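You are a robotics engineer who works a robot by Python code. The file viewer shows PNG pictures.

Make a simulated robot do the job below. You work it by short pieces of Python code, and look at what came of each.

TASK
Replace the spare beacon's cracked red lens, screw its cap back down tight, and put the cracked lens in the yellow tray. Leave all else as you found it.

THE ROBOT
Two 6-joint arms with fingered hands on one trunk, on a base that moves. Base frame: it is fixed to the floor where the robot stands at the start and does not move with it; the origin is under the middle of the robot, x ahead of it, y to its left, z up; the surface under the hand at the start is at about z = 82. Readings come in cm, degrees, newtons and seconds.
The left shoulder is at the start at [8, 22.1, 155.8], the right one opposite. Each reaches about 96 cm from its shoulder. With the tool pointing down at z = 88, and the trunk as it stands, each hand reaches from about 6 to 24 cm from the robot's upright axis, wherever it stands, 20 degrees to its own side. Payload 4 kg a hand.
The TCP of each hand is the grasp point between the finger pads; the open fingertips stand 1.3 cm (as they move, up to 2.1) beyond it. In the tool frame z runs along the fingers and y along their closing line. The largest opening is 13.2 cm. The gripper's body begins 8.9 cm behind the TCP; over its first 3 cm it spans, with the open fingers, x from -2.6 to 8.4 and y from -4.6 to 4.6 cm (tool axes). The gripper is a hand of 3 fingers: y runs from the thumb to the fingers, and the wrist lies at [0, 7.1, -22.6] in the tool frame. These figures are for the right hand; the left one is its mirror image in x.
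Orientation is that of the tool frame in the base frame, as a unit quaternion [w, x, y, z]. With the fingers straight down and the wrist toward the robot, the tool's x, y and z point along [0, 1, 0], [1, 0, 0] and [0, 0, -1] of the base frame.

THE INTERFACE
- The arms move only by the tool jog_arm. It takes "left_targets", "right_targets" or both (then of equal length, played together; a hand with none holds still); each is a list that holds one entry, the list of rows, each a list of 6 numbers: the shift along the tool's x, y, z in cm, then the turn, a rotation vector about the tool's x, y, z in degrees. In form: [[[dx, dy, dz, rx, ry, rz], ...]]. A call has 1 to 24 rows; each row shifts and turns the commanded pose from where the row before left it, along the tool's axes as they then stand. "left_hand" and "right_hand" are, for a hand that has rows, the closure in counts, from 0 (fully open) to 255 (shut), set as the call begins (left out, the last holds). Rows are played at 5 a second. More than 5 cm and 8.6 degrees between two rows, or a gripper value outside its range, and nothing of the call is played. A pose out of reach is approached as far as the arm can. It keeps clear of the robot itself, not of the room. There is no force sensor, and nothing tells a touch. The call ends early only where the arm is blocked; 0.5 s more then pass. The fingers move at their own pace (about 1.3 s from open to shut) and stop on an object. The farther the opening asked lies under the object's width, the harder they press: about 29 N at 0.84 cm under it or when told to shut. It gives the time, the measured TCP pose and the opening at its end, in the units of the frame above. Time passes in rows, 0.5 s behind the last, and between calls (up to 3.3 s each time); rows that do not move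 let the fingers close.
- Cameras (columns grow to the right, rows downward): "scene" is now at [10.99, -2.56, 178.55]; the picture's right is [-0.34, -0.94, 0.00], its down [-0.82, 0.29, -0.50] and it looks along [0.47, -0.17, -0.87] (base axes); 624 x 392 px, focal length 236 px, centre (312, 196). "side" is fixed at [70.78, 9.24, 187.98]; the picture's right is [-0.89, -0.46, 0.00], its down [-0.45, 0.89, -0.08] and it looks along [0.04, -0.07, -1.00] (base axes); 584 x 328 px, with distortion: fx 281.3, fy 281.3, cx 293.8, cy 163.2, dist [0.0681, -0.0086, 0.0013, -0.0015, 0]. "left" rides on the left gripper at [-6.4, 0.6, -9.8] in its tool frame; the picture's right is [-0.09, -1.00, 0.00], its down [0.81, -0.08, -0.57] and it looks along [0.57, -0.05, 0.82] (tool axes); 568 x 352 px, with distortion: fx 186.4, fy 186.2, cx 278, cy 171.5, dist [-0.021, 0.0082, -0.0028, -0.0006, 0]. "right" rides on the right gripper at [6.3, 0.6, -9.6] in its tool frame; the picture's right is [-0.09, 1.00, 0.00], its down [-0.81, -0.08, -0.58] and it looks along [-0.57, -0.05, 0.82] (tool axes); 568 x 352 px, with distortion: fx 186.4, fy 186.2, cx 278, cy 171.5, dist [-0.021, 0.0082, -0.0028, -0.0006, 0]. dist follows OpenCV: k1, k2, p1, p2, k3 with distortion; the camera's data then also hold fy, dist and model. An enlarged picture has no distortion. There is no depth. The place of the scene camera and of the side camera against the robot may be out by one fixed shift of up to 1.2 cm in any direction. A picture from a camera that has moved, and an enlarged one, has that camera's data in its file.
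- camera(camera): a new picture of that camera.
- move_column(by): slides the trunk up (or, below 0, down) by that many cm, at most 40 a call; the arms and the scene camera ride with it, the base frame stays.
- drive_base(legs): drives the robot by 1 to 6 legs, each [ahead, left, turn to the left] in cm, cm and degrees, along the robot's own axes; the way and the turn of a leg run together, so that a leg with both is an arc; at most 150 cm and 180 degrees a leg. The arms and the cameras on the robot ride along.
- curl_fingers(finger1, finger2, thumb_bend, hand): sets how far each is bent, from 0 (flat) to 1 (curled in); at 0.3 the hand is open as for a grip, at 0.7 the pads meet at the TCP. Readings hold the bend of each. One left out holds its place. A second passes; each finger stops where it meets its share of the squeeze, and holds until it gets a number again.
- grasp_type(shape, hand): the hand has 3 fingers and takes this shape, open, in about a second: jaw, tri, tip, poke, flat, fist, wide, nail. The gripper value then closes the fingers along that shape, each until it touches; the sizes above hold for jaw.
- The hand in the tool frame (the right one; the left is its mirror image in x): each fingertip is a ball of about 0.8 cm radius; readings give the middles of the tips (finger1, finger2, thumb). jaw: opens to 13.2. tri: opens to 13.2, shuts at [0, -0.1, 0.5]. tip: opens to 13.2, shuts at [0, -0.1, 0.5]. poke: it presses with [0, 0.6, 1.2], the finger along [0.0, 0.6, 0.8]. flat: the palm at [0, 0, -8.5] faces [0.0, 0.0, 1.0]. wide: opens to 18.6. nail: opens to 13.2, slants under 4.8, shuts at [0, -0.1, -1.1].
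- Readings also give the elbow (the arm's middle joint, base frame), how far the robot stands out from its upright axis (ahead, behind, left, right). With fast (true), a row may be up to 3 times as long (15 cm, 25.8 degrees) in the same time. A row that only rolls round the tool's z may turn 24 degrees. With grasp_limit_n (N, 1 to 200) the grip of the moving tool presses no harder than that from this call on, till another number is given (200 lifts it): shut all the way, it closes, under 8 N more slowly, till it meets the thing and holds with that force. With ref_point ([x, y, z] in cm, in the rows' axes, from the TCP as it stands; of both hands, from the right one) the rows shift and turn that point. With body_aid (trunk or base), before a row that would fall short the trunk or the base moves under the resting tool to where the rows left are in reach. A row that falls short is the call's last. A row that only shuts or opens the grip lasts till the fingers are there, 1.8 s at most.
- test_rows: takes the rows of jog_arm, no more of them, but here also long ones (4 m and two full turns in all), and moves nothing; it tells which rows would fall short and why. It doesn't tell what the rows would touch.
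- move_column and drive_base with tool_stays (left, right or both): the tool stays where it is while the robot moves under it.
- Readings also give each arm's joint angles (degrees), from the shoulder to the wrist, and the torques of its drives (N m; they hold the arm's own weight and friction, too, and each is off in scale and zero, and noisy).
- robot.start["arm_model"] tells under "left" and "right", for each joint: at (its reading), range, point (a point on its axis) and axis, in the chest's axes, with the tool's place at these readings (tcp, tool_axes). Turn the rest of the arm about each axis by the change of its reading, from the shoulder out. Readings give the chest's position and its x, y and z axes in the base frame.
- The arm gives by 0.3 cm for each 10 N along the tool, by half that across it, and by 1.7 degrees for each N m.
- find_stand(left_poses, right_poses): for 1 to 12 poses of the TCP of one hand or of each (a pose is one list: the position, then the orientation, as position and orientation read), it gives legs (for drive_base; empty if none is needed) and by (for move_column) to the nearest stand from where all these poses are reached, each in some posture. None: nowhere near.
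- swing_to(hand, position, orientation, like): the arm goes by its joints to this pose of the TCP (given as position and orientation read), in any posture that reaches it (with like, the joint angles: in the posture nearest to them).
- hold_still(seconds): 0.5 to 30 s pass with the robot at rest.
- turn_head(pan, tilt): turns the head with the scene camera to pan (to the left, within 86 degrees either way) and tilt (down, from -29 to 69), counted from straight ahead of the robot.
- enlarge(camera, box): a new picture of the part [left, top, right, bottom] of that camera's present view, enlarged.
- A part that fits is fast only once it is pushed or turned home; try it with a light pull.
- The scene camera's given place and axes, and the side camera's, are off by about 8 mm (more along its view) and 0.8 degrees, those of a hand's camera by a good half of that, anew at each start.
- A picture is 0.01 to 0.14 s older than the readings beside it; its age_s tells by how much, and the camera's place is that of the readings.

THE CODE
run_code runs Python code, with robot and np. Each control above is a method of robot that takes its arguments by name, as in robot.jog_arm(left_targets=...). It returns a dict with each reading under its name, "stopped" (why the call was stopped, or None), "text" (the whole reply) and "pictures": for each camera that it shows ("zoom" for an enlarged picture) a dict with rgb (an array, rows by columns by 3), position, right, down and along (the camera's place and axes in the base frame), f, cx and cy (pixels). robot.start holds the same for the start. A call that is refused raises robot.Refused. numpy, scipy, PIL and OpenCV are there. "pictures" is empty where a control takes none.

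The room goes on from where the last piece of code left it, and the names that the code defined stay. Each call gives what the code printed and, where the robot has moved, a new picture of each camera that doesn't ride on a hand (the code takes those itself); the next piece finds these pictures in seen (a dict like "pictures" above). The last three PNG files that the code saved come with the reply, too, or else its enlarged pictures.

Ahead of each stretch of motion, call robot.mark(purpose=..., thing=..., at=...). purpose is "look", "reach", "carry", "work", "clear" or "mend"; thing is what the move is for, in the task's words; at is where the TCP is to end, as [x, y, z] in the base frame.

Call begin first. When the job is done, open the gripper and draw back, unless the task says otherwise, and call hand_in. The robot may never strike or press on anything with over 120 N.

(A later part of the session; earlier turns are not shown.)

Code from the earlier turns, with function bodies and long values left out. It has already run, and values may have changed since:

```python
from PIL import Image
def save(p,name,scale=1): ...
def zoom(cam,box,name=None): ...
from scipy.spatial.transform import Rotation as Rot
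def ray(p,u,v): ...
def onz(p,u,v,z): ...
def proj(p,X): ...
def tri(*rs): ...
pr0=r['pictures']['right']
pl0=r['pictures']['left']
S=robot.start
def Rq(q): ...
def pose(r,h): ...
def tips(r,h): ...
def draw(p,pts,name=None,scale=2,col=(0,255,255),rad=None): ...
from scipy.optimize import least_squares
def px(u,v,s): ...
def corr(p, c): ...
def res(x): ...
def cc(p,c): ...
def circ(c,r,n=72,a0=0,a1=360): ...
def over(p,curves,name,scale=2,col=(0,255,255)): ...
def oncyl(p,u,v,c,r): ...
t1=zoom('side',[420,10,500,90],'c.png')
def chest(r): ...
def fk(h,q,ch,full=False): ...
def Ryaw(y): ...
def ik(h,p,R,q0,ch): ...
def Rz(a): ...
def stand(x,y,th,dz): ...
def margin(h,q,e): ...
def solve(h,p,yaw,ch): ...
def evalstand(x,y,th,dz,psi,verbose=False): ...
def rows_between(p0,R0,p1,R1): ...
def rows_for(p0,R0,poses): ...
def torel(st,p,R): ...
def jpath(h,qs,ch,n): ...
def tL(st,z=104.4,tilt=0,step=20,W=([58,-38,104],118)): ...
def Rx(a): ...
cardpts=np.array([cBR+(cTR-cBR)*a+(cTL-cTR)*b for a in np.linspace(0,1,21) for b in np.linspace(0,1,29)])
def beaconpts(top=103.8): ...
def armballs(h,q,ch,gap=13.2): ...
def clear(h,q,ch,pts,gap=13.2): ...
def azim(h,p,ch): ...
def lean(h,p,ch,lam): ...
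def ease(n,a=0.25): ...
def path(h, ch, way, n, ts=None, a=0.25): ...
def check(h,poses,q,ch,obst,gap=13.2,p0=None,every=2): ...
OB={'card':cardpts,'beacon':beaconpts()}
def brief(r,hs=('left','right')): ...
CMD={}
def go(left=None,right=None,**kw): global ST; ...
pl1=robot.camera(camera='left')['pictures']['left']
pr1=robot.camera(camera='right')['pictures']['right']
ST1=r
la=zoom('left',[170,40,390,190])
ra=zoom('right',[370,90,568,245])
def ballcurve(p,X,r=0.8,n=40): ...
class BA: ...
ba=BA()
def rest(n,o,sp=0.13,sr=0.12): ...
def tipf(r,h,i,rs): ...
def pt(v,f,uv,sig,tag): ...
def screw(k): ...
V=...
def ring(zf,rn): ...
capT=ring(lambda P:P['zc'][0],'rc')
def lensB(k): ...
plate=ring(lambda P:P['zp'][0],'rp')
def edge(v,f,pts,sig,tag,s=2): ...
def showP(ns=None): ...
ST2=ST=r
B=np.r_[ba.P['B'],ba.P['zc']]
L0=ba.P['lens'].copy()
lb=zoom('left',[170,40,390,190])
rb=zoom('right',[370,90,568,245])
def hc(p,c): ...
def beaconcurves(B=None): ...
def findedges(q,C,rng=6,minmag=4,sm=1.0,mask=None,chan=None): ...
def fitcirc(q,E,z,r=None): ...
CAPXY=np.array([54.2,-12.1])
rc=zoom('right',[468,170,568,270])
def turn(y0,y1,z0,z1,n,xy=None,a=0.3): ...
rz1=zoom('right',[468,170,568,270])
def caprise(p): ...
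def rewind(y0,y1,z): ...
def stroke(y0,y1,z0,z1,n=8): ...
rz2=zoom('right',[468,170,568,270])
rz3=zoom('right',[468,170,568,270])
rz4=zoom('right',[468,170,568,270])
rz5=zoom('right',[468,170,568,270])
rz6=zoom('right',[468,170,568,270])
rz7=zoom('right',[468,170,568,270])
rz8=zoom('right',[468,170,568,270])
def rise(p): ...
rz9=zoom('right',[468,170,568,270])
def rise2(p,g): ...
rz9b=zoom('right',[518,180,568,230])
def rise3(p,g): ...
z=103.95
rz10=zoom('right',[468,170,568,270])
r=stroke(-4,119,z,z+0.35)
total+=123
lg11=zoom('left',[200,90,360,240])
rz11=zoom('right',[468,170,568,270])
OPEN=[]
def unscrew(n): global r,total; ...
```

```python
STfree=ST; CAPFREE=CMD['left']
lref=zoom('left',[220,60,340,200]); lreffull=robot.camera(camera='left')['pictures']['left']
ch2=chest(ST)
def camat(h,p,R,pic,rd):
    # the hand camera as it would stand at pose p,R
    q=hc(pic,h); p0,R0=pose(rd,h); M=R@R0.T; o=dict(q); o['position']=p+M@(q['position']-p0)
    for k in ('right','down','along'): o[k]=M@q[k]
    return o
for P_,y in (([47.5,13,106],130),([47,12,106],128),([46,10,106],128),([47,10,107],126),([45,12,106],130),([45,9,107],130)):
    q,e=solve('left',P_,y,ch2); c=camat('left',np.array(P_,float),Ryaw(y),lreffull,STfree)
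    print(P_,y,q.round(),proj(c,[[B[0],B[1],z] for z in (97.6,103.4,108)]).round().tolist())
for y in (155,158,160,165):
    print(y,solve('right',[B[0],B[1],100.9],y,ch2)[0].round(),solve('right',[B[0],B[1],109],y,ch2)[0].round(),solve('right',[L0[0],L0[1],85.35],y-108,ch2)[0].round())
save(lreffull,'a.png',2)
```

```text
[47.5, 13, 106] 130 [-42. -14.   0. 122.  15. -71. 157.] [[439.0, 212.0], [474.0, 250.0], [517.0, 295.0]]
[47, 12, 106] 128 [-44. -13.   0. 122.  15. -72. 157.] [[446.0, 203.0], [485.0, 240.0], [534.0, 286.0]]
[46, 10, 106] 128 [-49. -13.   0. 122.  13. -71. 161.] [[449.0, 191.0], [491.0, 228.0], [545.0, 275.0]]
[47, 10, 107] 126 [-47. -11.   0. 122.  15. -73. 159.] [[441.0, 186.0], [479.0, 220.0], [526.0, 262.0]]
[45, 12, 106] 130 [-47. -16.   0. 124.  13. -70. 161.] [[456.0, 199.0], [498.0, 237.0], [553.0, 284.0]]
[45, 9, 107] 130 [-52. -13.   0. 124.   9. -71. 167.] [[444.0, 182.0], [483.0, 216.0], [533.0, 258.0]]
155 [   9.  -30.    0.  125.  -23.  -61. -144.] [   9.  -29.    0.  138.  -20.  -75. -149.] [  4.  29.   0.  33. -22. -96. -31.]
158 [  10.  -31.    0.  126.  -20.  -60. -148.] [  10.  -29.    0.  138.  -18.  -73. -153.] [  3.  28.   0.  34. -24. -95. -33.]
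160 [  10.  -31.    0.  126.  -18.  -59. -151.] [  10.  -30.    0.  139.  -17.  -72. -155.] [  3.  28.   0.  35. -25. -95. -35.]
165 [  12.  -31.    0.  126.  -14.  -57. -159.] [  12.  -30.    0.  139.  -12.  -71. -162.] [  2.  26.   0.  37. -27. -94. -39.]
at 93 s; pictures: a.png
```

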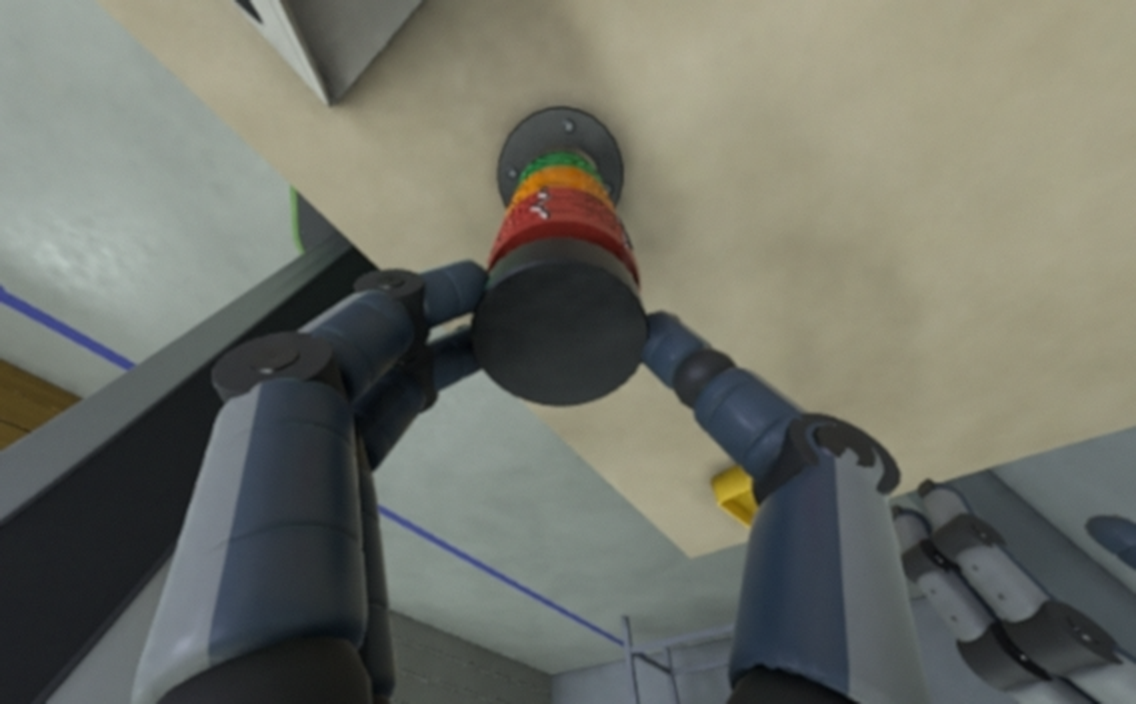

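```python
def armdist(qL,qR,ch):
    a=armballs('left',qL,ch,4.6); b=armballs('right',qR,ch,8.8)
    return min((round(np.linalg.norm(c1-c2)-r1-r2,1),n1,n2) for c1,r1,n1 in a for c2,r2,n2 in b)
def both(PL,PR,ch):
    qL=ST['left_joint angles']; qR=ST['right_joint angles']; out=[]
    for a,b in zip(PL,PR):
        qL,_=ik('left',*a,qL,ch); qR,_=ik('right',*b,qR,ch); out.append(armdist(qL,qR,ch))
    return min(out),out[-1]
zf=CMD['left'][0][2]; PARK=[46.5,10.5,106.5]
PL=[(np.r_[CAPXY,zf+d],Ryaw(119)) for d in (0.3,0.9)]
PL+=path('left',ch2,[[*CAPXY,zf+0.9,119,0],[54.1,-11.9,zf+2.4,119,0],[52,-7,107.5,120,0],[*PARK,128,0]],12,a=0.2)
PL+=[PL[-1]]*6
pr_=CMD['right'][0]
PR=[CMD['right']]*6+path('right',ch2,[[*pr_,115.8,0],[56.5,-26,107.5,138,0],[B[0],B[1],107.5,160,0]],14)
print(both(PL,PR,ch2))
check('left',PL,ST['left_joint angles'],ch2,OB,gap=4.6,p0=CMD['left'],every=3); check('right',PR,ST['right_joint angles'],ch2,OB,gap=8.8,p0=CMD['right'],every=3)
print(robot.test_rows(left_targets=[rows_for(*CMD['left'],PL)],right_targets=[rows_for(*CMD['right'],PR)])['text'])
print(pose(ST,'right')[0],pr_)
```

```text
((np.float64(7.0), 'body', 'fore'), (np.float64(13.4), 'body', 'wrist'))
3 [ 54.2 -12.  106.4] [-64  19   0  85   9 -65 167] 0.0 step 1.0 0.0 card 9.9 cam beacon 1.5 fing
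6 [ 51.7  -6.1 107.5] [-61  10   0  99  10 -70 166] 0.0 step 2.7 0.6 card 9.3 cam beacon 2.7 fing
9 [ 49.2   0.8 107.4] [-57   0   0 111  11 -73 165] 0.0 step 2.4 1.0 card 9.2 fing beacon 7.7 fing
12 [ 47.2   7.8 106.9] [-50  -9   0 120  12 -72 162] 0.0 step 2.4 1.3 card 11.0 fing beacon 14.6 fing
15 [ 46.5  10.5 106.5] [-47 -13   0 122  13 -72 160] 0.0 step 0.0 0.0 card 12.1 fing beacon 17.3 fing
18 [ 46.5  10.5 106.5] [-47 -13   0 122  13 -72 160] 0.0 step 0.0 0.0 card 12.1 fing beacon 17.3 fing
20 [ 46.5  10.5 106.5] [-47 -13   0 122  13 -72 160] 0.0 step 0.0 0.0 card 12.1 fing beacon 17.3 fing
3 [ 57.6 -38.3 104.1] [  54   -8    0  114  -17  -69 -154] 0.0 step 0.0 0.0 card 27.9 fore beacon 17.3 fore
6 [ 57.6 -38.3 104.1] [  54   -8    0  114  -17  -69 -154] 0.0 step 0.0 0.0 card 27.9 fore beacon 17.3 fore
9 [ 57.3 -34.5 105.6] [  51  -11    0  120  -15  -71 -158] 0.0 step 2.1 3.6 card 28.5 fore beacon 13.9 fing
12 [ 56.7 -27.9 107.4] [  43  -18    0  128  -12  -72 -162] 0.0 step 2.3 3.9 card 23.7 fing beacon 8.2 fing
15 [ 55.8 -21.1 107.5] [  31  -24    0  133  -12  -70 -162] 0.0 step 2.4 3.8 card 18.7 fing beacon 3.6 fing
18 [ 54.6 -14.1 107.5] [  16  -29    0  136  -15  -70 -157] 0.0 step 2.2 3.3 card 14.7 fing beacon 2.8 fing
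20 [ 54.2 -12.1 107.5] [  10  -30    0  136  -17  -70 -155] 0.0 step 0.6 0.8 card 13.1 fing beacon 3.4 fing
right hand would fall short: row 16, 17, 18, 19, 20 (row 16: the arm would meet the robot's body; short by 1.4 cm and 2.0 degrees; no clear posture reaches the last pose from here; it does with the base -7.1 cm ahead and 7.1 to the left and the trunk moved by -15.0; it does with the tool turned by [27.0, 13.0, 0.0] degrees about the base axes; with body_aid the robot looks for a place from which the rows are in reach)
left fingertips at the last pose, as now bent (base frame): [[45.5, 13.6, 105.8], [43.6, 12.1, 105.8], [48.3, 8.1, 106.0]]
right fingertips at the last pose, as now bent (base frame): [[49.0, -11.4, 107.1], [49.8, -9.1, 107.1], [59.2, -13.9, 107.2]]
[ 57.69 -38.23 104.06] [ 57.57 -38.26 104.07]
at 93 s; pictures: scene, side
```

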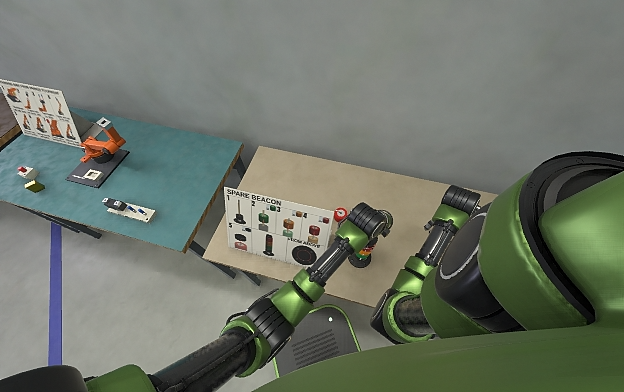

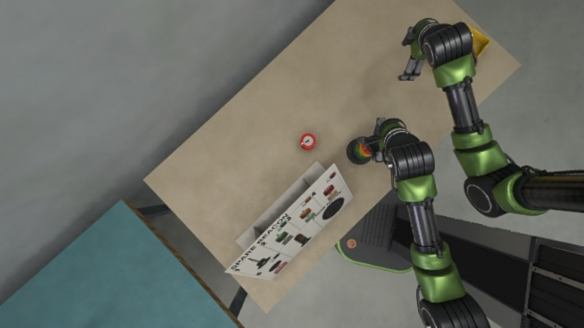

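```python
def tR(psi):
    PLt=[(np.r_[CAPXY,zf+2.4],Ryaw(119)),(np.array(PARK),Ryaw(128))]
    PRt=[CMD['right'],CMD['right'],(np.array([56.5,-26,107.5]),Ryaw((116+psi)/2)),(np.array([B[0],B[1],107.5]),Ryaw(psi)),(np.array([B[0],B[1],104]),Ryaw(psi)),(np.array([B[0],B[1],100.5]),Ryaw(psi)),(np.array([B[0],B[1],109.5]),Ryaw(psi))]
    PLt+=[PLt[-1]]*(len(PRt)-2)
    t=robot.test_rows(left_targets=[rows_for(*CMD['left'],PLt)],right_targets=[rows_for(*CMD['right'],PRt)])['text']
    qp,e=solve('right',[L0[0],L0[1],85.35],psi-108,ch2)
    print(psi,solve('right',[B[0],B[1],100.9],psi,ch2)[0].round(),solve('right',[B[0],B[1],109],psi,ch2)[0].round(),qp.round(),round(e,2),clear('right',qp,ch2,cardpts,8),'\n   ',[l[:130] for l in t.split('\n') if 'fingertips' not in l])
for psi in (140,130,120,112,105): tR(psi)
```

```text
140 [   5.  -28.    0.  124.  -32.  -71. -126.] [   5.  -27.    0.  137.  -30.  -83. -133.] [  5.  33.   0.  26. -14. -96. -19.] 0.0 (np.float64(4.626893221771989), 'fore') 
    ["right hand would fall short: row 4 (row 4: the arm would meet the robot's body; short by 7.2 cm and 6.0 degrees; no clear posture "]
130 [   3.  -27.    0.  123.  -36.  -78. -116.] [   3.  -25.    0.  136.  -35.  -90. -124.] [  7.  35.   0.  22.  -9. -96. -11.] 0.0 (np.float64(5.682311242644075), 'fore') 
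    ['every row is in reach']
120 [   1.  -25.    0.  122.  -38.  -85. -107.] [   1.  -23.    0.  135.  -39.  -97. -116.] [  8.  36.   0.  19.  -3. -95.  -4.] 0.0 (np.float64(6.617149932913493), 'fore') 
    ['every row is in reach']
112 [   1.  -23.    0.  121.  -40.  -91. -101.] [   1.  -21.    0.  133.  -41. -102. -110.] [  9.  37.   0.  18.   1. -95.   2.] 0.0 (np.float64(7.14342418301336), 'fore') 
    ['every row is in reach']
105 [  1. -22.   0. 120. -40. -96. -96.] [   1.  -20.    0.  132.  -42. -107. -105.] [ 10.  36.   0.  20.   5. -95.   7.] 0.0 (np.float64(7.4108901315919775), 'fore') 
    ['every row is in reach']
at 93 s; pictures: scene, side
```

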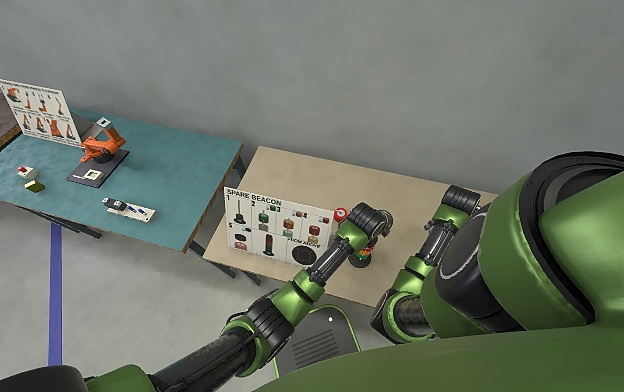

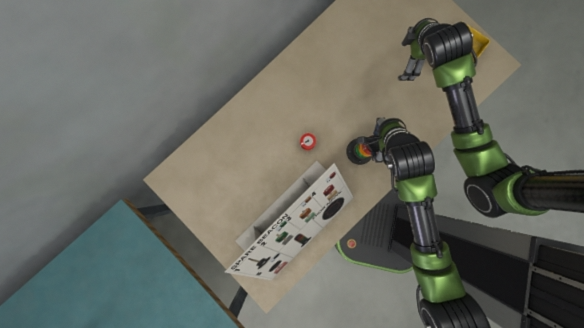

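```python
PSI=125
PR=[CMD['right']]*6+path('right',ch2,[[*pr_,115.8,0],[56.5,-26,107,121,0],[B[0],B[1],107,PSI,0]],13)
PL=PL[:len(PR)]
print(both(PL,PR,ch2))
check('right',PR,ST['right_joint angles'],ch2,{'card':cardpts,'beacon':beaconpts(102.2)},gap=8.8,p0=CMD['right'],every=3)
t=robot.test_rows(left_targets=[rows_for(*CMD['left'],PL)],right_targets=[rows_for(*CMD['right'],PR)])['text']; print(t)
assert t.startswith('every')
robot.mark(purpose='carry',thing="the beacon's cap, held aside; the other hand reaches for the cracked lens",at=PARK)
r=go(PL,PR); ST5=r
ra5=zoom('right',[200,40,360,200]); RA5=hc(ra5,'right')
lensT=ring(lambda P:P['zc'][0]-P['capH'][0],'rl')
def bc2(): P=ba.P; return [lensT(P,0)[::5],lensB(1)(P,0)[::5],plate(P,0)[::5],np.array([[*P['B'],z] for z in np.arange(102.16,103.6,0.25)])]+[screw(k)(P)[None] for k in range(4)]
over(RA5,bc2()+[ballcurve(RA5,X) for X in tips(r,'right')],'a.png')
la5=zoom('left',[430,180,540,270]); over(hc(la5,'left'),bc2(),'b.png')
```

```text
((np.float64(7.0), 'body', 'fore'), (np.float64(10.6), 'body', 'wrist'))
3 [ 57.6 -38.3 104.1] [  54   -8    0  114  -17  -69 -154] 0.0 step 0.0 0.0 card 27.9 fore beacon 17.4 fing
6 [ 57.6 -38.3 104.1] [  54   -8    0  114  -17  -69 -154] 0.0 step 0.0 0.0 card 27.9 fore beacon 17.4 fing
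9 [ 57.3 -33.9 105.6] [  49  -12    0  120  -19  -73 -152] 0.0 step 2.4 1.0 card 28.0 fore beacon 13.3 fing
12 [ 56.6 -26.6 107. ] [  37  -18    0  128  -24  -77 -144] 0.0 step 2.5 0.9 card 21.6 fing beacon 6.9 fing
15 [ 55.5 -19.2 107. ] [  20  -23    0  131  -31  -82 -131] 0.0 step 2.5 0.8 card 15.4 fing beacon 3.2 fing
18 [ 54.3 -12.7 107. ] [   4  -25    0  132  -36  -89 -119] 0.0 step 1.7 0.4 card 10.9 fing beacon 3.6 fing
19 [ 54.2 -12.1 107. ] [   2  -25    0  132  -37  -90 -118] 0.0 step 0.6 0.1 card 10.6 fing beacon 3.8 fing
every row is in reach
left fingertips at the last pose, as now bent (base frame): [[45.5, 13.6, 105.8], [43.6, 12.1, 105.8], [48.3, 8.1, 106.0]]
right fingertips at the last pose, as now bent (base frame): [[50.3, -8.5, 106.5], [52.3, -7.1, 106.6], [57.3, -16.4, 106.7]]
left err [0.02 0.01 0.01] [-0.15  0.07  0.07]
right err [-0.17 -0.04  0.16] [-0.18 -0.18  0.02]
left [ 46.52  10.51 106.51] yaw 128.07 z-axis [-0.001 -0.003 -1.   ] gap 4.54 q [-47.9, -13.0, 0.0, 122.5, 13.0, -71.5, 160.9] tq [0.5, 5.1, 0.41, 7.45, 0.15, 0.6, -0.15]
right [ 53.99 -12.1  107.16] yaw 125.02 z-axis [ 0.003 -0.003 -1.   ] gap 8.86 q [2.5, -25.6, 0.0, 132.9, -36.6, -89.5, -118.1] tq [0.15, 1.26, -0.65, 5.52, -0.56, 0.19, 0.05]
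t 98.0 stopped None chest [16.04, 8.29, 158.63] [16.18, 8.4, 15.1]
at 98 s; pictures: scene, side, a.png, b.png
```

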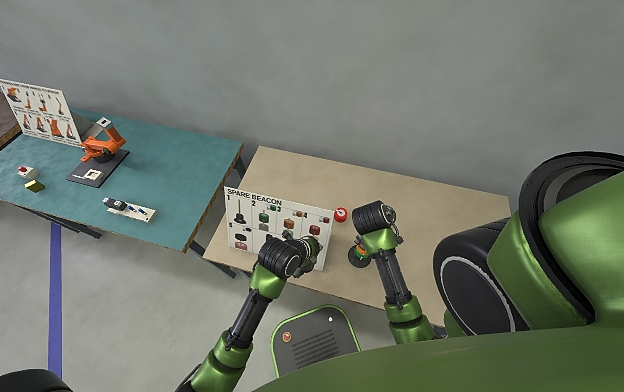

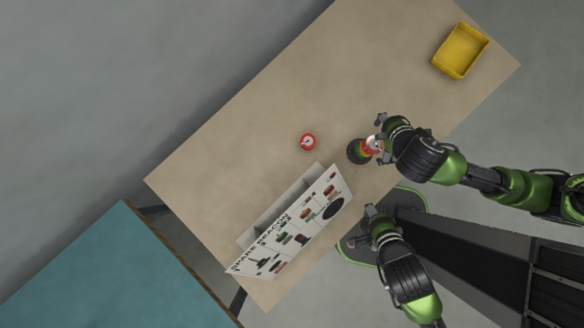

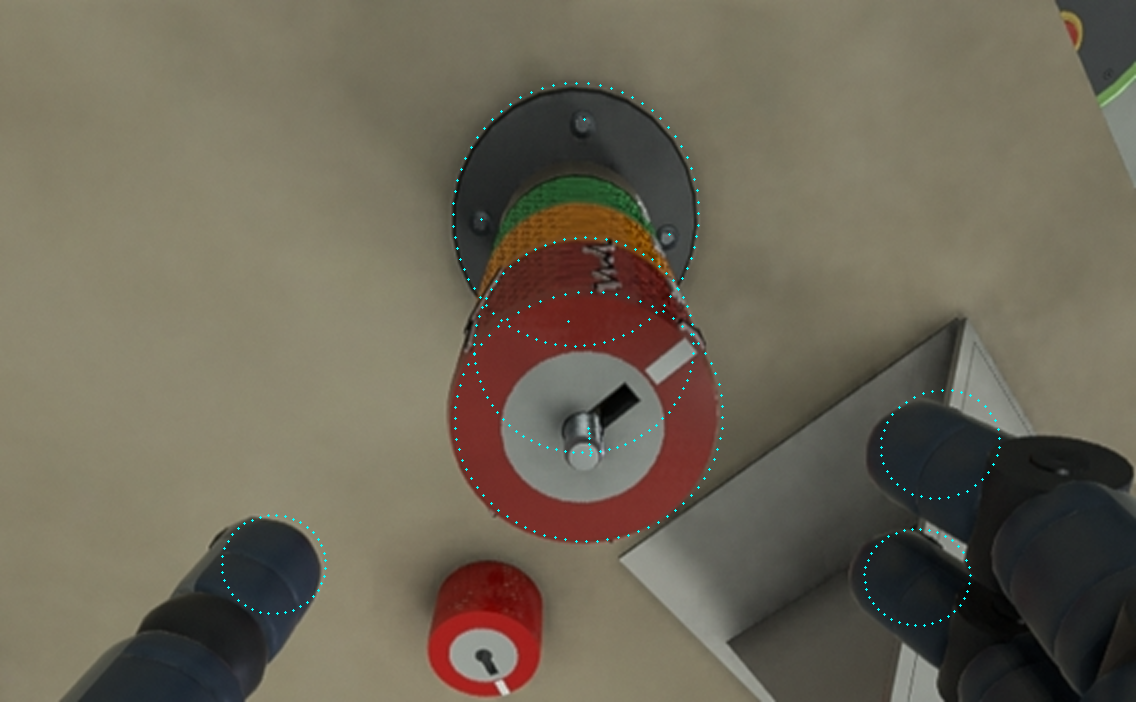

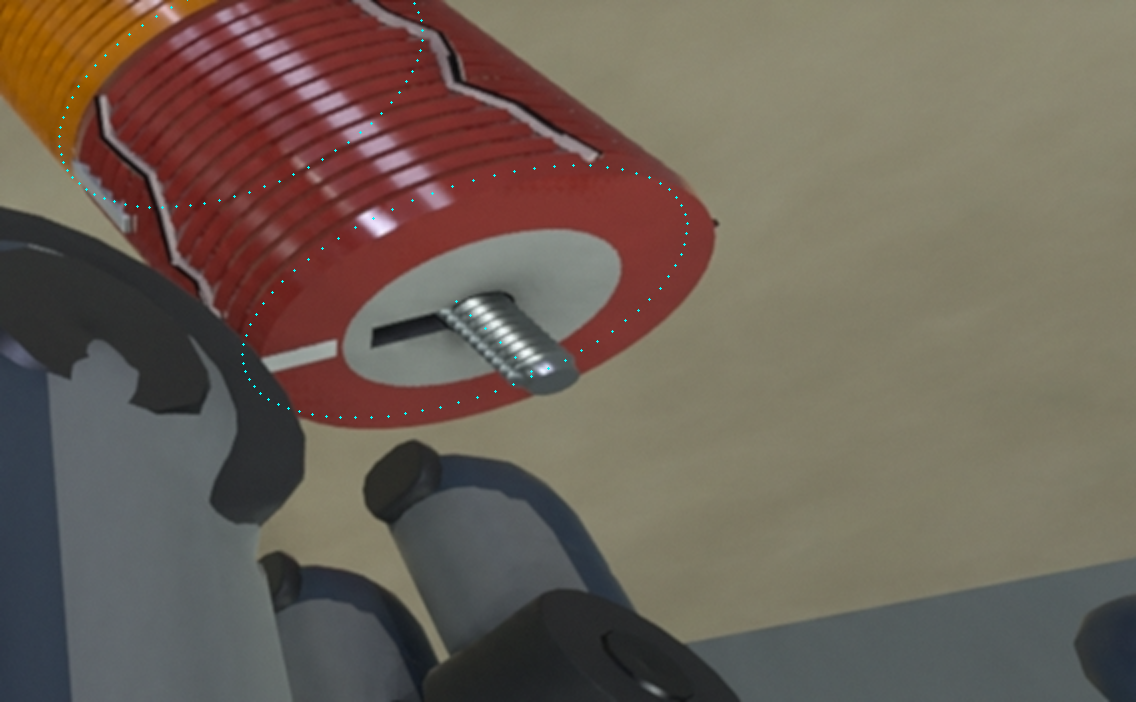

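```python
ra5z=zoom('right',[235,95,330,160]); save(ra5z,'a.png',2)
sd5=zoom('side',[340,120,400,170]); save(sd5,'b.png',2)
rest('R5',ST5['right_position']); rest('L5',ST5['left_position']); rest('R2',ST2['right_position']); rest('L2',ST2['left_position'])
V.update({'ra5':(ra5,'right','R5'),'la5':(la5,'left','L5'),'rb':(rb,'right','R2'),'lb':(lb,'left','L2')})
ba.add('rh',1.72); ba.add('zrod',103.6)
hubT=ring(lambda P:P['zc'][0]-P['capH'][0],'rh')
for v,k,uv in [('ra5',2,px(582,124,2)),('ra5',3,px(481,223,2)),('ra5',1,px(667,238,2)),('rb',2,px(475,86,2)),('rb',3,px(343,187,2)),('lb',0,px(473,156,2)),('lb',3,px(618,112,2))]: pt(V[v],screw(k),uv,0.08,v+' scr%d'%k)
pt(V['ra5'],lambda P:P['lens'],px(484,655,2),0.06,'ra5 lens')
pt(V['ra5'],lambda P:P['foot'],px(619,558,2),0.12,'ra5 foot')
for i,uv in ((0,(922,454)),(1,(900,581)),(2,(270,566))): pt(V['ra5'],tipf(ST5,'right',i,'R5'),px(*uv,2),0.08,'ra5 tip%d'%i)
rodtip=lambda P:np.r_[P['B'],P['zrod']]
pt(V['ra5'],rodtip,px(583,457,2),0.04,'ra5 rod'); pt(V['la5'],rodtip,px(549,378,2),0.04,'la5 rod')
def autoedge(v,f,uvs,tag,sig=0.04,**kw):
    edge(V[v],f,uvs,sig,tag)
edge(V['ra5'],hubT,[(583,351),(501,427),(665,427),(583,502)],0.03,'ra5 hub'); edge(V['ra5'],lensT,[(447,415),(718,415),(583,544)],0.04,'ra5 lensT')
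edge(V['la5'],hubT,[(343,346),(400,386),(621,268),(555,230),(440,255),(560,340)],0.03,'la5 hub'); edge(V['la5'],lensT,[(370,429),(714,240),(640,335)],0.04,'la5 lensT')
edge(V['lb'],capT,[(557,293),(408,432),(705,432),(557,568)],0.04,'lb capT')
ba.solve(); showP()
for t,e in ba.resid(ba.P,True):
    if np.abs(e).max()>0.12: print(t,e.round(2))
```

```text
cost 51.34896403300336
cam_scene [-1.056 -0.268 -0.906  0.33  -0.588 -0.199] +- [0.24 0.25 0.25 0.15 0.14 0.14]
cam_side [-0.013  0.281  0.593 -0.472 -0.067  0.376] +- [0.28 0.25 0.23 0.14 0.16 0.14]
cam_left [ 0.013 -0.083 -0.024  0.004 -0.515 -0.301] +- [0.06 0.05 0.08 0.13 0.18 0.2 ]
cam_right [-0.27  -0.042 -1.331  0.553 -0.219 -0.12 ] +- [0.06 0.05 0.08 0.12 0.14 0.15]
L0 [ 0.047 -0.119 -0.014 -0.001 -0.004  0.026] +- [0.11 0.12 0.12 0.12 0.12 0.12]
R0 [-0.095 -0.068  0.044 -0.003  0.04   0.02 ] +- [0.08 0.08 0.11 0.12 0.12 0.12]
L1 [ 0.07   0.005  0.019  0.044 -0.023  0.009] +- [0.07 0.07 0.09 0.11 0.1  0.12]
R1 [ 0.06   0.023 -0.024  0.014  0.017 -0.019] +- [0.09 0.1  0.09 0.11 0.1  0.11]
H1 [ 0.02  -0.001 -0.007 -0.017 -0.003  0.008] +- [0.08 0.08 0.09 0.05 0.05 0.06]
B [ 54.167 -12.086] +- [0.06 0.06]
zc [103.892] +- [0.08]
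capH [1.693] +- [0.03]
rc [2.646] +- [0.02]
lh [4.524] +- [0.03]
rl [2.792] +- [0.02]
zp [82.53] +- [0.14]
rp [4.964] +- [0.03]
scr [ 3.806 25.398 82.772] +- [0.02 0.29 0.12]
cTL [ 76.751  39.242 108.282] +- [0.19 0.19 0.28]
cTR [ 63.182  -0.481 108.506] +- [0.13 0.11 0.25]
cBR [48.915  4.368 82.582] +- [0.11 0.11 0.31]
foot [67.033 -1.859 82.242] +- [0.1  0.09 0.22]
lens [73.069 -6.316 86.574] +- [0.11 0.08 0.16]
R5 [-0.021  0.003  0.012 -0.038  0.048 -0.002] +- [0.07 0.07 0.09 0.11 0.1  0.11]
L5 [-0.054  0.067 -0.099  0.001  0.002 -0.011] +- [0.1  0.12 0.1  0.11 0.11 0.12]
R2 [ 0.08   0.036  0.065  0.034 -0.019 -0.027] +- [0.09 0.11 0.12 0.11 0.12 0.12]
L2 [-0.094  0.02  -0.026  0.008 -0.017  0.005] +- [0.07 0.07 0.1  0.1  0.1  0.12]
rh [1.712] +- [0.01]
zrod [103.364] +- [0.08]
side tip0 left2 [-0.26  0.1 ]
la tip0 [-0.05 -0.12]
ra tip0 [-0.14  0.01]
ra tip1 [-0.15  0.11]
ra capT [ 0.01  0.01 -0.02  0.07  0.16]
ra capB [-0.14  0.24  0.04 -0.22]
ra l1 [ 0.01 -0.15  0.04 -0.02]
s1 plate [0.06 0.03 0.13]
ra plate [-0.12 -0.11  0.06 -0.12]
ra5 tip1 [ 0.14 -0.05]
at 98 s; pictures: a.png, b.png
```

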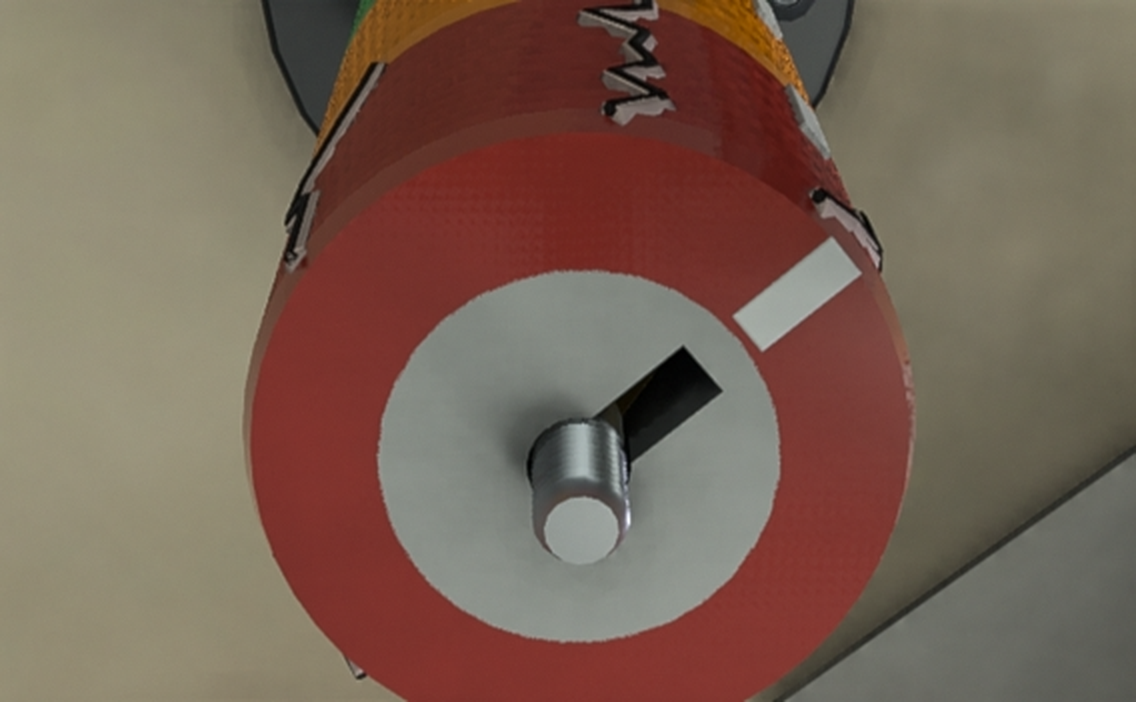

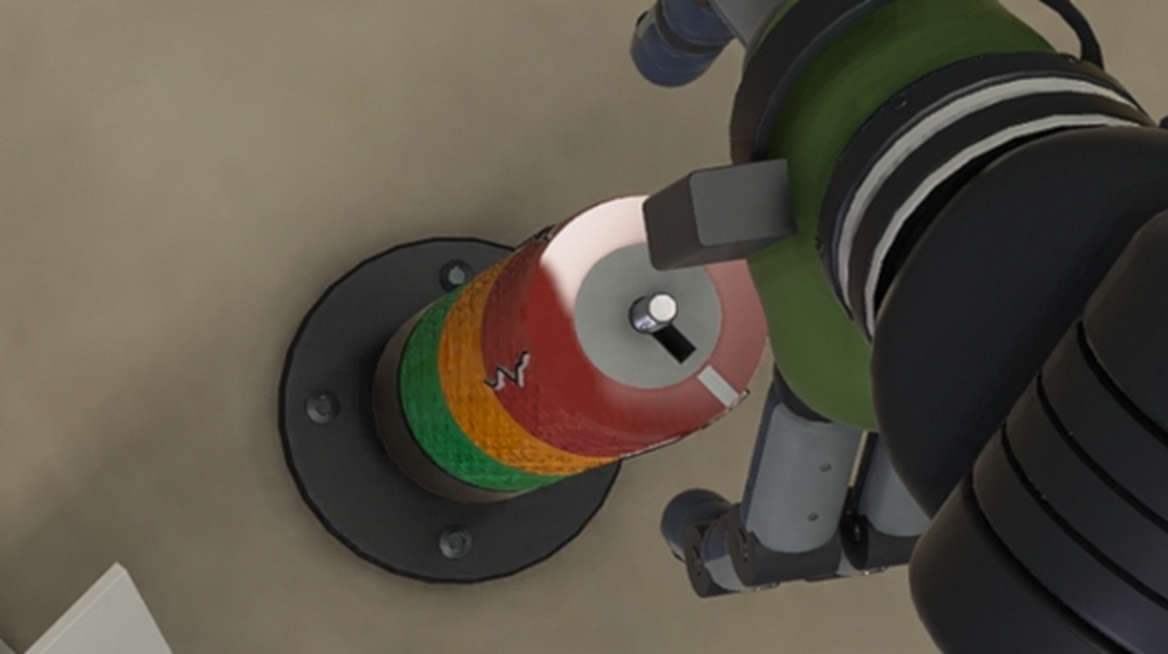

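```python
B=np.r_[ba.P['B'],ba.P['zc']]; L0=ba.P['lens'].copy(); ZT=(ba.P['zc']-ba.P['capH'])[0]; LH=ba.P['lh'][0]
robot.mark(purpose='reach',thing='the cracked lens',at=[54.2,-12.1,101.1])
def line(h,p1,n,yaw=None,a=0.35):
    p0,R0=CMD[h]; R1=R0 if yaw is None else (Ryaw(yaw) if np.isscalar(yaw) else yaw)
    w=Rot.from_matrix(R1@R0.T).as_rotvec()
    return [(p0+(np.array(p1,float)-p0)*s,Rot.from_rotvec(w*s).as_matrix()@R0) for s in ease(n,a)]
r=go(right=line('right',[54.32,-12.07,101.0],6)); ST6=r
def toolcam(p,rd,h):
    q=hc(p,h); p0,R0=pose(rd,h); o=dict(q); o['position']=R0.T@(q['position']-p0)
    for k in ('right','down','along'): o[k]=R0.T@q[k]
    return o
def circ3(c,r,n,tilt=(0,0),a0=0,a1=360):
    return np.array(c)+Rot.from_rotvec(np.radians([tilt[0],tilt[1],0])).apply(circ([0,0,0],r,n,a0,a1))
def curvedist(q,C,uv):
    U=proj(q,C); k=np.argmin(((uv[:,None]-U[None,1:-1])**2).sum(2),1)+1; t=U[k+1]-U[k-1]; t/=np.linalg.norm(t,axis=1)[:,None]
    return (uv-U[k])[:,0]*t[:,1]-(uv-U[k])[:,1]*t[:,0]
RH=1.712
def hubfit(q,c0,tilt=False,rng=14):
    c=np.r_[c0,0,0].astype(float)
    for rg in (rng,5,3):
        E=findedges(q,circ3(c[:3],RH,120,c[3:]),rng=rg,minmag=8,chan=[0,0.5,0.5])
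        f=lambda x:curvedist(q,circ3(x[:3],RH,361,x[3:] if tilt else (0,0)),E)
        s=least_squares(f,c if tilt else c[:3],loss='soft_l1',f_scale=0.5); c[:len(s.x)]=s.x
    return c,len(E),np.std(s.fun)
BOX=[225,130,335,230]
g6=zoom('right',BOX); G6=toolcam(g6,ST6,'right')
p_,R_=pose(ST6,'right'); c0=R_.T@(np.r_[B[:2],ZT]-p_); print('expected',c0)
print(hubfit(G6,c0)); print(hubfit(G6,c0,True))
g6w=zoom('right',[170,90,390,240]); Gw=toolcam(g6w,ST6,'right')
over(Gw,[circ3(hubfit(G6,c0)[0][:3],RH,72)]+[ballcurve(Gw,np.array(X)) for X in r['right_fingertips']],'a.png')
la6=zoom('left',[430,180,540,270]); save(la6,'b.png',2)
```

```text
right err [ 0.25 -0.08  0.23] [-0.11 -0.03  0.02]
right [ 54.57 -12.15 101.23] yaw 125.02 z-axis [ 0.001 -0.002 -1.   ] gap 8.86 q [2.6, -26.1, 0.0, 123.2, -37.1, -81.2, -112.0] tq [0.78, 0.02, -0.83, 5.32, -0.7, 0.13, 0.17]
t 99.6 stopped None chest [16.04, 8.29, 158.63] [16.18, 8.4, 15.1]
expected [ 0.294  0.282 -0.969]
(array([ 0.328,  0.235, -0.846,  0.   ,  0.   ]), 120, np.float64(0.18882480180725544))
(array([ 0.327,  0.234, -0.844, -0.125, -0.037]), 120, np.float64(0.18223566302561858))
at 100 s; pictures: scene, side, a.png, b.png
```

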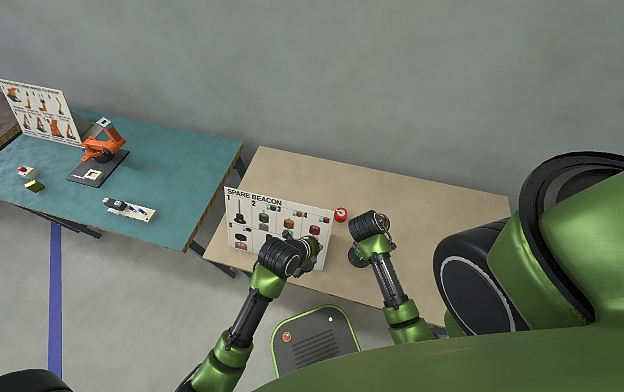

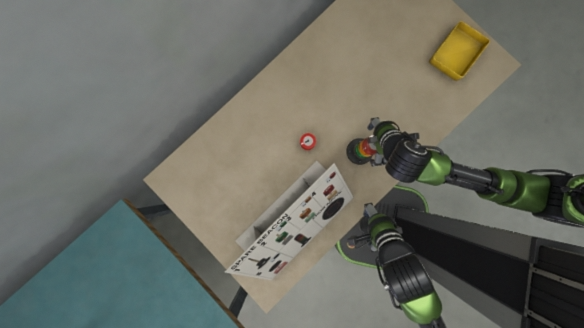

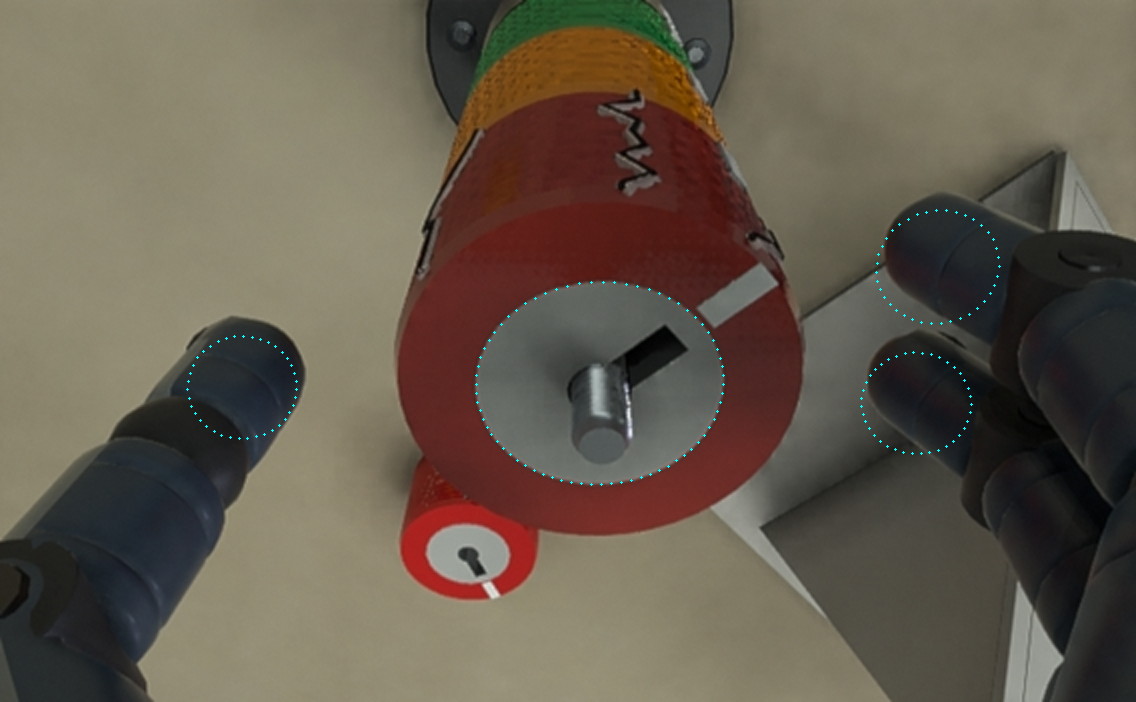

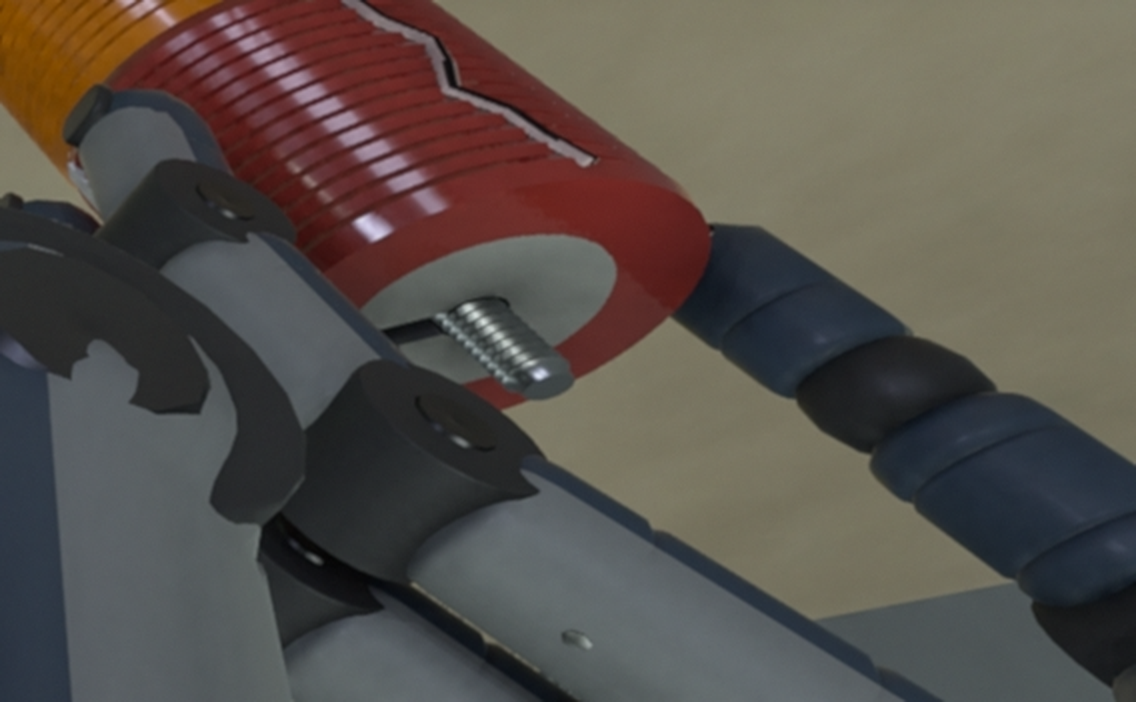

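```python
rr_=robot.enlarge(camera='right',box=BOX); print(rr_['text'])
rr2=robot.camera(camera='right'); print(rr2['text']); print(rr2.keys())
print(g6['position'],rr_['pictures']['zoom']['position'],rr2['pictures']['right']['position'])
for h in ('right','left'):
    for rd,p in ((S,pr0 if h=='right' else pl0),(ST1,pr1 if h=='right' else pl1),(ST2,rb if h=='right' else lb),(ST5,ra5 if h=='right' else la5),(ST6,g6 if h=='right' else la6)):
        p0,R0=pose(rd,h); print(h,R0.T@(p['position']-p0),R0.T@p['right'],R0.T@p['along'])
```

```text
3.49 times; it has an f, cx and cy of its own
taken
dict_keys(['stopped', 'text', 'taken', 'pictures'])
[ 48.96 -15.41 110.8 ] [ 48.96 -15.41 110.8 ] [ 48.96 -15.41 110.8 ]
right [ 6.22   0.503 -9.551] [-0.092  0.996 -0.001] [-0.573 -0.052  0.818]
right [ 6.246  0.504 -9.712] [-0.092  0.996 -0.002] [-0.571 -0.051  0.819]
right [ 6.312  0.488 -9.701] [-0.092  0.996  0.001] [-0.573 -0.054  0.818]
right [ 6.166  0.314 -9.676] [-0.093  0.996 -0.003] [-0.573 -0.051  0.818]
right [ 6.471  0.532 -9.567] [-0.089  0.996  0.   ] [-0.574 -0.052  0.817]
left [-6.336  0.506 -9.89 ] [-0.094 -0.996 -0.   ] [ 0.571 -0.054  0.819]
left [-6.244  0.616 -9.59 ] [-0.091 -0.996  0.001] [ 0.571 -0.051  0.82 ]
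left [-6.308  0.698 -9.57 ] [-0.094 -0.996 -0.   ] [ 0.571 -0.054  0.819]
left [-6.382  0.61  -9.787] [-0.092 -0.996  0.001] [ 0.572 -0.052  0.819]
left [-6.402  0.62  -9.707] [-0.093 -0.996  0.   ] [ 0.57  -0.053  0.82 ]
at 100 s; pictures: 146_zoom.png
```

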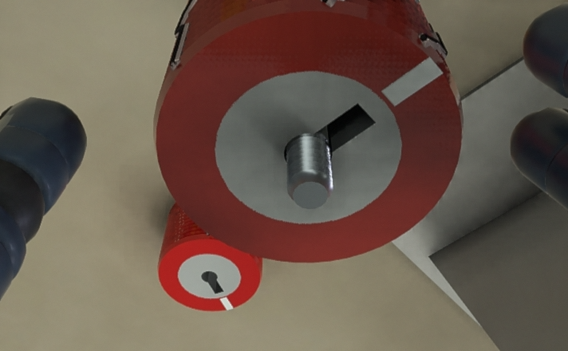

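```python
def axes(r_,a_):
    a=np.array(a_,float); a/=np.linalg.norm(a); r=np.array(r_,float); r-=a*(r@a); r/=np.linalg.norm(r); return r,np.cross(a,r),a
MOUNT={'right':(np.array([6.3,0.55,-9.63]),axes([-0.092,0.996,0],[-0.572,-0.052,0.818])),'left':(np.array([-6.36,0.6,-9.75]),axes([-0.092,-0.996,0],[0.571,-0.053,0.819]))}
def fixcam(p,h,rd):
    p0,R0=pose(rd,h); m,(a,b,c)=MOUNT[h]
    if 'raw' not in p: p['raw']=np.array(p['position'])
    p['position']=p0+R0@m; p['right'],p['down'],p['along']=R0@a,R0@b,R0@c; return p
def toolcam(p,h):
    o=dict(p); m,(a,b,c)=MOUNT[h]; o['position']=m; o['right'],o['down'],o['along']=a,b,c; return corr(o,ba.P['cam_'+h])
for p,h,rd,rs in ((pr0,'right',S,'R0'),(pr1,'right',ST1,'R1'),(ra,'right',ST1,'R1'),(rb,'right',ST2,'R2'),(ra5,'right',ST5,'R5'),(la,'left',ST1,'L1'),(pl1,'left',ST1,'L1'),(lb,'left',ST2,'L2'),(la5,'left',ST5,'L5')):
    fixcam(p,h,rd); ba.prior[rs]=(np.r_[(p['raw']-p['position'])/2,0,0,0],np.array([.1]*3+[.12]*3))
rest('R6',ST6['right_position']); fixcam(g6w,'right',ST6); fixcam(g6,'right',ST6); ba.prior['R6']=(np.r_[(g6['raw']-g6['position'])/2,0,0,0],np.array([.1]*3+[.12]*3))
V['g6w']=(g6w,'right','R6'); V['g6']=(g6,'right','R6')
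for i,uv in ((0,(945,252)),(1,(922,385)),(2,(249,369))): pt(V['g6w'],tipf(ST6,'right',i,'R6'),px(*uv,2),0.06,'g6 tip%d'%i)
for k,uv in ((3,(461,35)),(1,(697,53))): pt(V['g6w'],screw(k),px(*uv,2),0.08,'g6 scr')
pt(V['g6w'],lambda P:P['lens'],px(467,554,2),0.06,'g6 lens'); pt(V['g6w'],rodtip,px(601,446,2),0.03,'g6 rod')
G6=toolcam(g6,'right'); c6,_,_=hubfit(G6,[0.3,0.23,-0.85])
edge(V['g6'],hubT,findedges(G6,circ3(c6[:3],RH,24),rng=4,chan=[0,.5,.5]),0.01,'g6 hub',0)
V['sd5']=(sd5,'side',None); pt(V['sd5'],rodtip,px(662,306,2),0.05,'sd5 rod')
for k,uv in ((0,(321,407)),(1,(455,541)),(3,(457,274))): pt(V['sd5'],screw(k),px(*uv,2),0.08,'sd5 scr')
ba.solve(); showP()
for t,e in ba.resid(ba.P,True):
    if np.abs(e).max()>0.12: print(t,e.round(2))
RH=ba.P['rh'][0]; G6=toolcam(g6,'right'); c6=hubfit(G6,[0.3,0.23,-0.85],True); print(c6)
Gw=toolcam(g6w,'right'); over(Gw,[circ3(c6[0][:3],RH,72)]+[ballcurve(Gw,np.array(X)) for X in ST6['right_fingertips']],'a.png')
```

```text
cost 50.95011944425197
cam_scene [-1.059 -0.206 -0.933  0.381 -0.586 -0.222] +- [0.23 0.23 0.24 0.14 0.14 0.13]
cam_side [ 0.084  0.299  0.588 -0.462 -0.135  0.354] +- [0.24 0.21 0.22 0.12 0.13 0.13]
cam_left [-0.023 -0.085  0.103  0.031 -0.512 -0.378] +- [0.06 0.05 0.08 0.13 0.17 0.18]
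cam_right [-0.411  0.063 -1.313  0.525 -0.131 -0.137] +- [0.04 0.04 0.05 0.11 0.12 0.13]
L0 [ 0.042 -0.119 -0.017 -0.001 -0.006  0.029] +- [0.11 0.12 0.12 0.12 0.12 0.12]
R0 [-0.035 -0.083 -0.022 -0.004  0.008  0.004] +- [0.06 0.06 0.09 0.12 0.12 0.11]
L1 [ 0.073  0.025 -0.032  0.057 -0.047  0.001] +- [0.06 0.05 0.07 0.11 0.11 0.12]
R1 [0.03  0.028 0.003 0.033 0.071 0.002] +- [0.07 0.08 0.07 0.11 0.1  0.11]
H1 [ 0.01   0.008 -0.018 -0.017 -0.002  0.01 ] +- [0.08 0.08 0.09 0.05 0.05 0.06]
B [ 54.191 -12.097] +- [0.05 0.05]
zc [103.89] +- [0.06]
capH [1.7] +- [0.03]
rc [2.645] +- [0.01]
lh [4.529] +- [0.03]
rl [2.79] +- [0.02]
zp [82.512] +- [0.12]
rp [4.966] +- [0.03]
scr [ 3.812 25.488 82.765] +- [0.02 0.26 0.1 ]
cTL [ 76.729  39.249 108.303] +- [0.19 0.18 0.28]
cTR [ 63.182  -0.478 108.525] +- [0.12 0.1  0.24]
cBR [48.939  4.362 82.558] +- [0.11 0.1  0.31]
foot [67.045 -1.857 82.245] +- [0.1  0.08 0.21]
lens [73.092 -6.315 86.599] +- [0.1  0.07 0.13]
R5 [ 0.104 -0.05   0.012 -0.012  0.031 -0.023] +- [0.05 0.05 0.07 0.1  0.09 0.11]
L5 [ 0.007  0.02   0.005 -0.019  0.006  0.003] +- [0.08 0.09 0.08 0.11 0.11 0.12]
R2 [ 0.075 -0.034  0.053  0.009 -0.033 -0.035] +- [0.08 0.09 0.09 0.11 0.12 0.11]
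L2 [-0.022  0.041 -0.11  -0.003 -0.019  0.006] +- [0.06 0.06 0.08 0.1  0.1  0.12]
rh [1.705] +- [0.01]
zrod [103.359] +- [0.06]
R6 [-0.214  0.022 -0.03  -0.024 -0.018  0.025] +- [0.05 0.05 0.06 0.1  0.1  0.11]
side tip0 left2 [-0.26  0.1 ]
ra capT [ 0.02  0.02 -0.02  0.07  0.14]
ra capB [-0.13  0.25  0.04 -0.22]
ra l1 [ 0.02 -0.15  0.04 -0.03]
s1 plate [0.06 0.03 0.14]
ra plate [-0.13 -0.11  0.06 -0.12]
(array([ 0.115,  0.117, -0.986, -0.241,  0.046]), 120, np.float64(0.18224034171237014))
at 100 s; pictures: a.png
```

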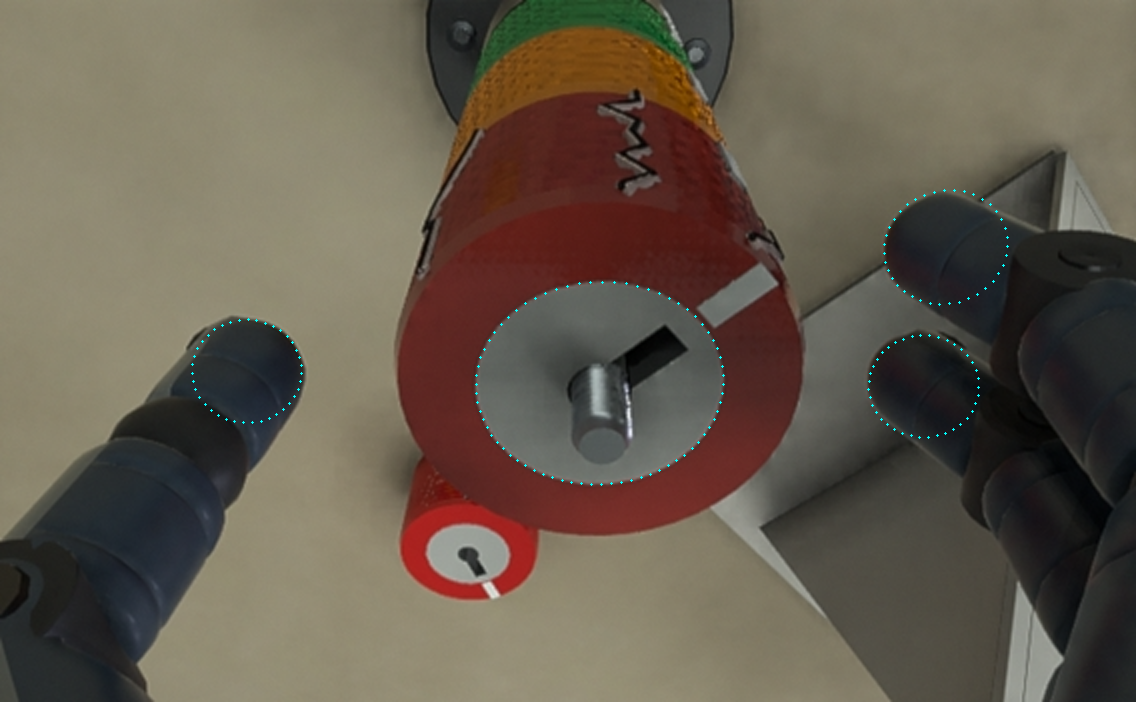

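```python
robot.mark(purpose='reach',thing='the cracked lens',at=[54.2,-12.1,101.2])
r=go(right=[(np.array([54.19,-12.06,101.0]),Ryaw(PSI))]*1+[(np.array([54.19,-12.06,101.0]),Ryaw(PSI))]*3,right_hand=255,grasp_limit_n=15); ST7=r
print(r['right_fingertips'])
g7=zoom('right',BOX); G7=toolcam(g7,'right'); c7=hubfit(G7,[0.0,0.05,-1],True); print(c7)
save(g7,'a.png',2)
T1=hc(t1,'side')
for z in (86,87,88,89): print(z,onz(T1,189,190,z),onz(T1,168,208,82.1),onz(T1,305,273,z),onz(T1,279,287,82.1))
print([onz(T1,*uv,88).round(1) for uv in [(297,48),(409,128),(305,273),(189,190)]])
```

```text
right err [0.09 0.   0.16] [-0.18 -0.18  0.02]
right [ 54.28 -12.06 101.16] yaw 125.02 z-axis [ 0.003 -0.003 -1.   ] gap 5.33 q [2.4, -26.3, 0.0, 123.3, -37.1, -81.3, -111.7] tq [-0.01, 0.44, -0.16, 5.71, -0.61, 0.01, 0.02]
t 101.0 stopped None chest [16.04, 8.29, 158.63] [16.18, 8.4, 15.1]
[[1.2, 3.45, 0.56], [-1.23, 3.51, 0.44], [0.0, -3.62, 0.46]]
(array([ 0.045,  0.05 , -1.004, -0.157, -0.095]), 120, np.float64(0.15880341797948128))
86 [ 46.199 -54.027  86.   ] [ 46.265 -54.059  82.1  ] [ 33.93  -51.789  86.   ] [ 34.094 -51.884  82.1  ]
87 [ 46.44  -53.401  87.   ] [ 46.265 -54.059  82.1  ] [ 34.292 -51.185  87.   ] [ 34.094 -51.884  82.1  ]
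88 [ 46.68  -52.775  88.   ] [ 46.265 -54.059  82.1  ] [ 34.653 -50.581  88.   ] [ 34.094 -51.884  82.1  ]
89 [ 46.921 -52.149  89.   ] [ 46.265 -54.059  82.1  ] [ 35.015 -49.977  89.   ] [ 34.094 -51.884  82.1  ]
[array([ 43.6, -68.6,  88. ]), array([ 31.9, -66.4,  88. ]), array([ 34.7, -50.6,  88. ]), array([ 46.7, -52.8,  88. ])]
at 101 s; pictures: scene, side, a.png
```

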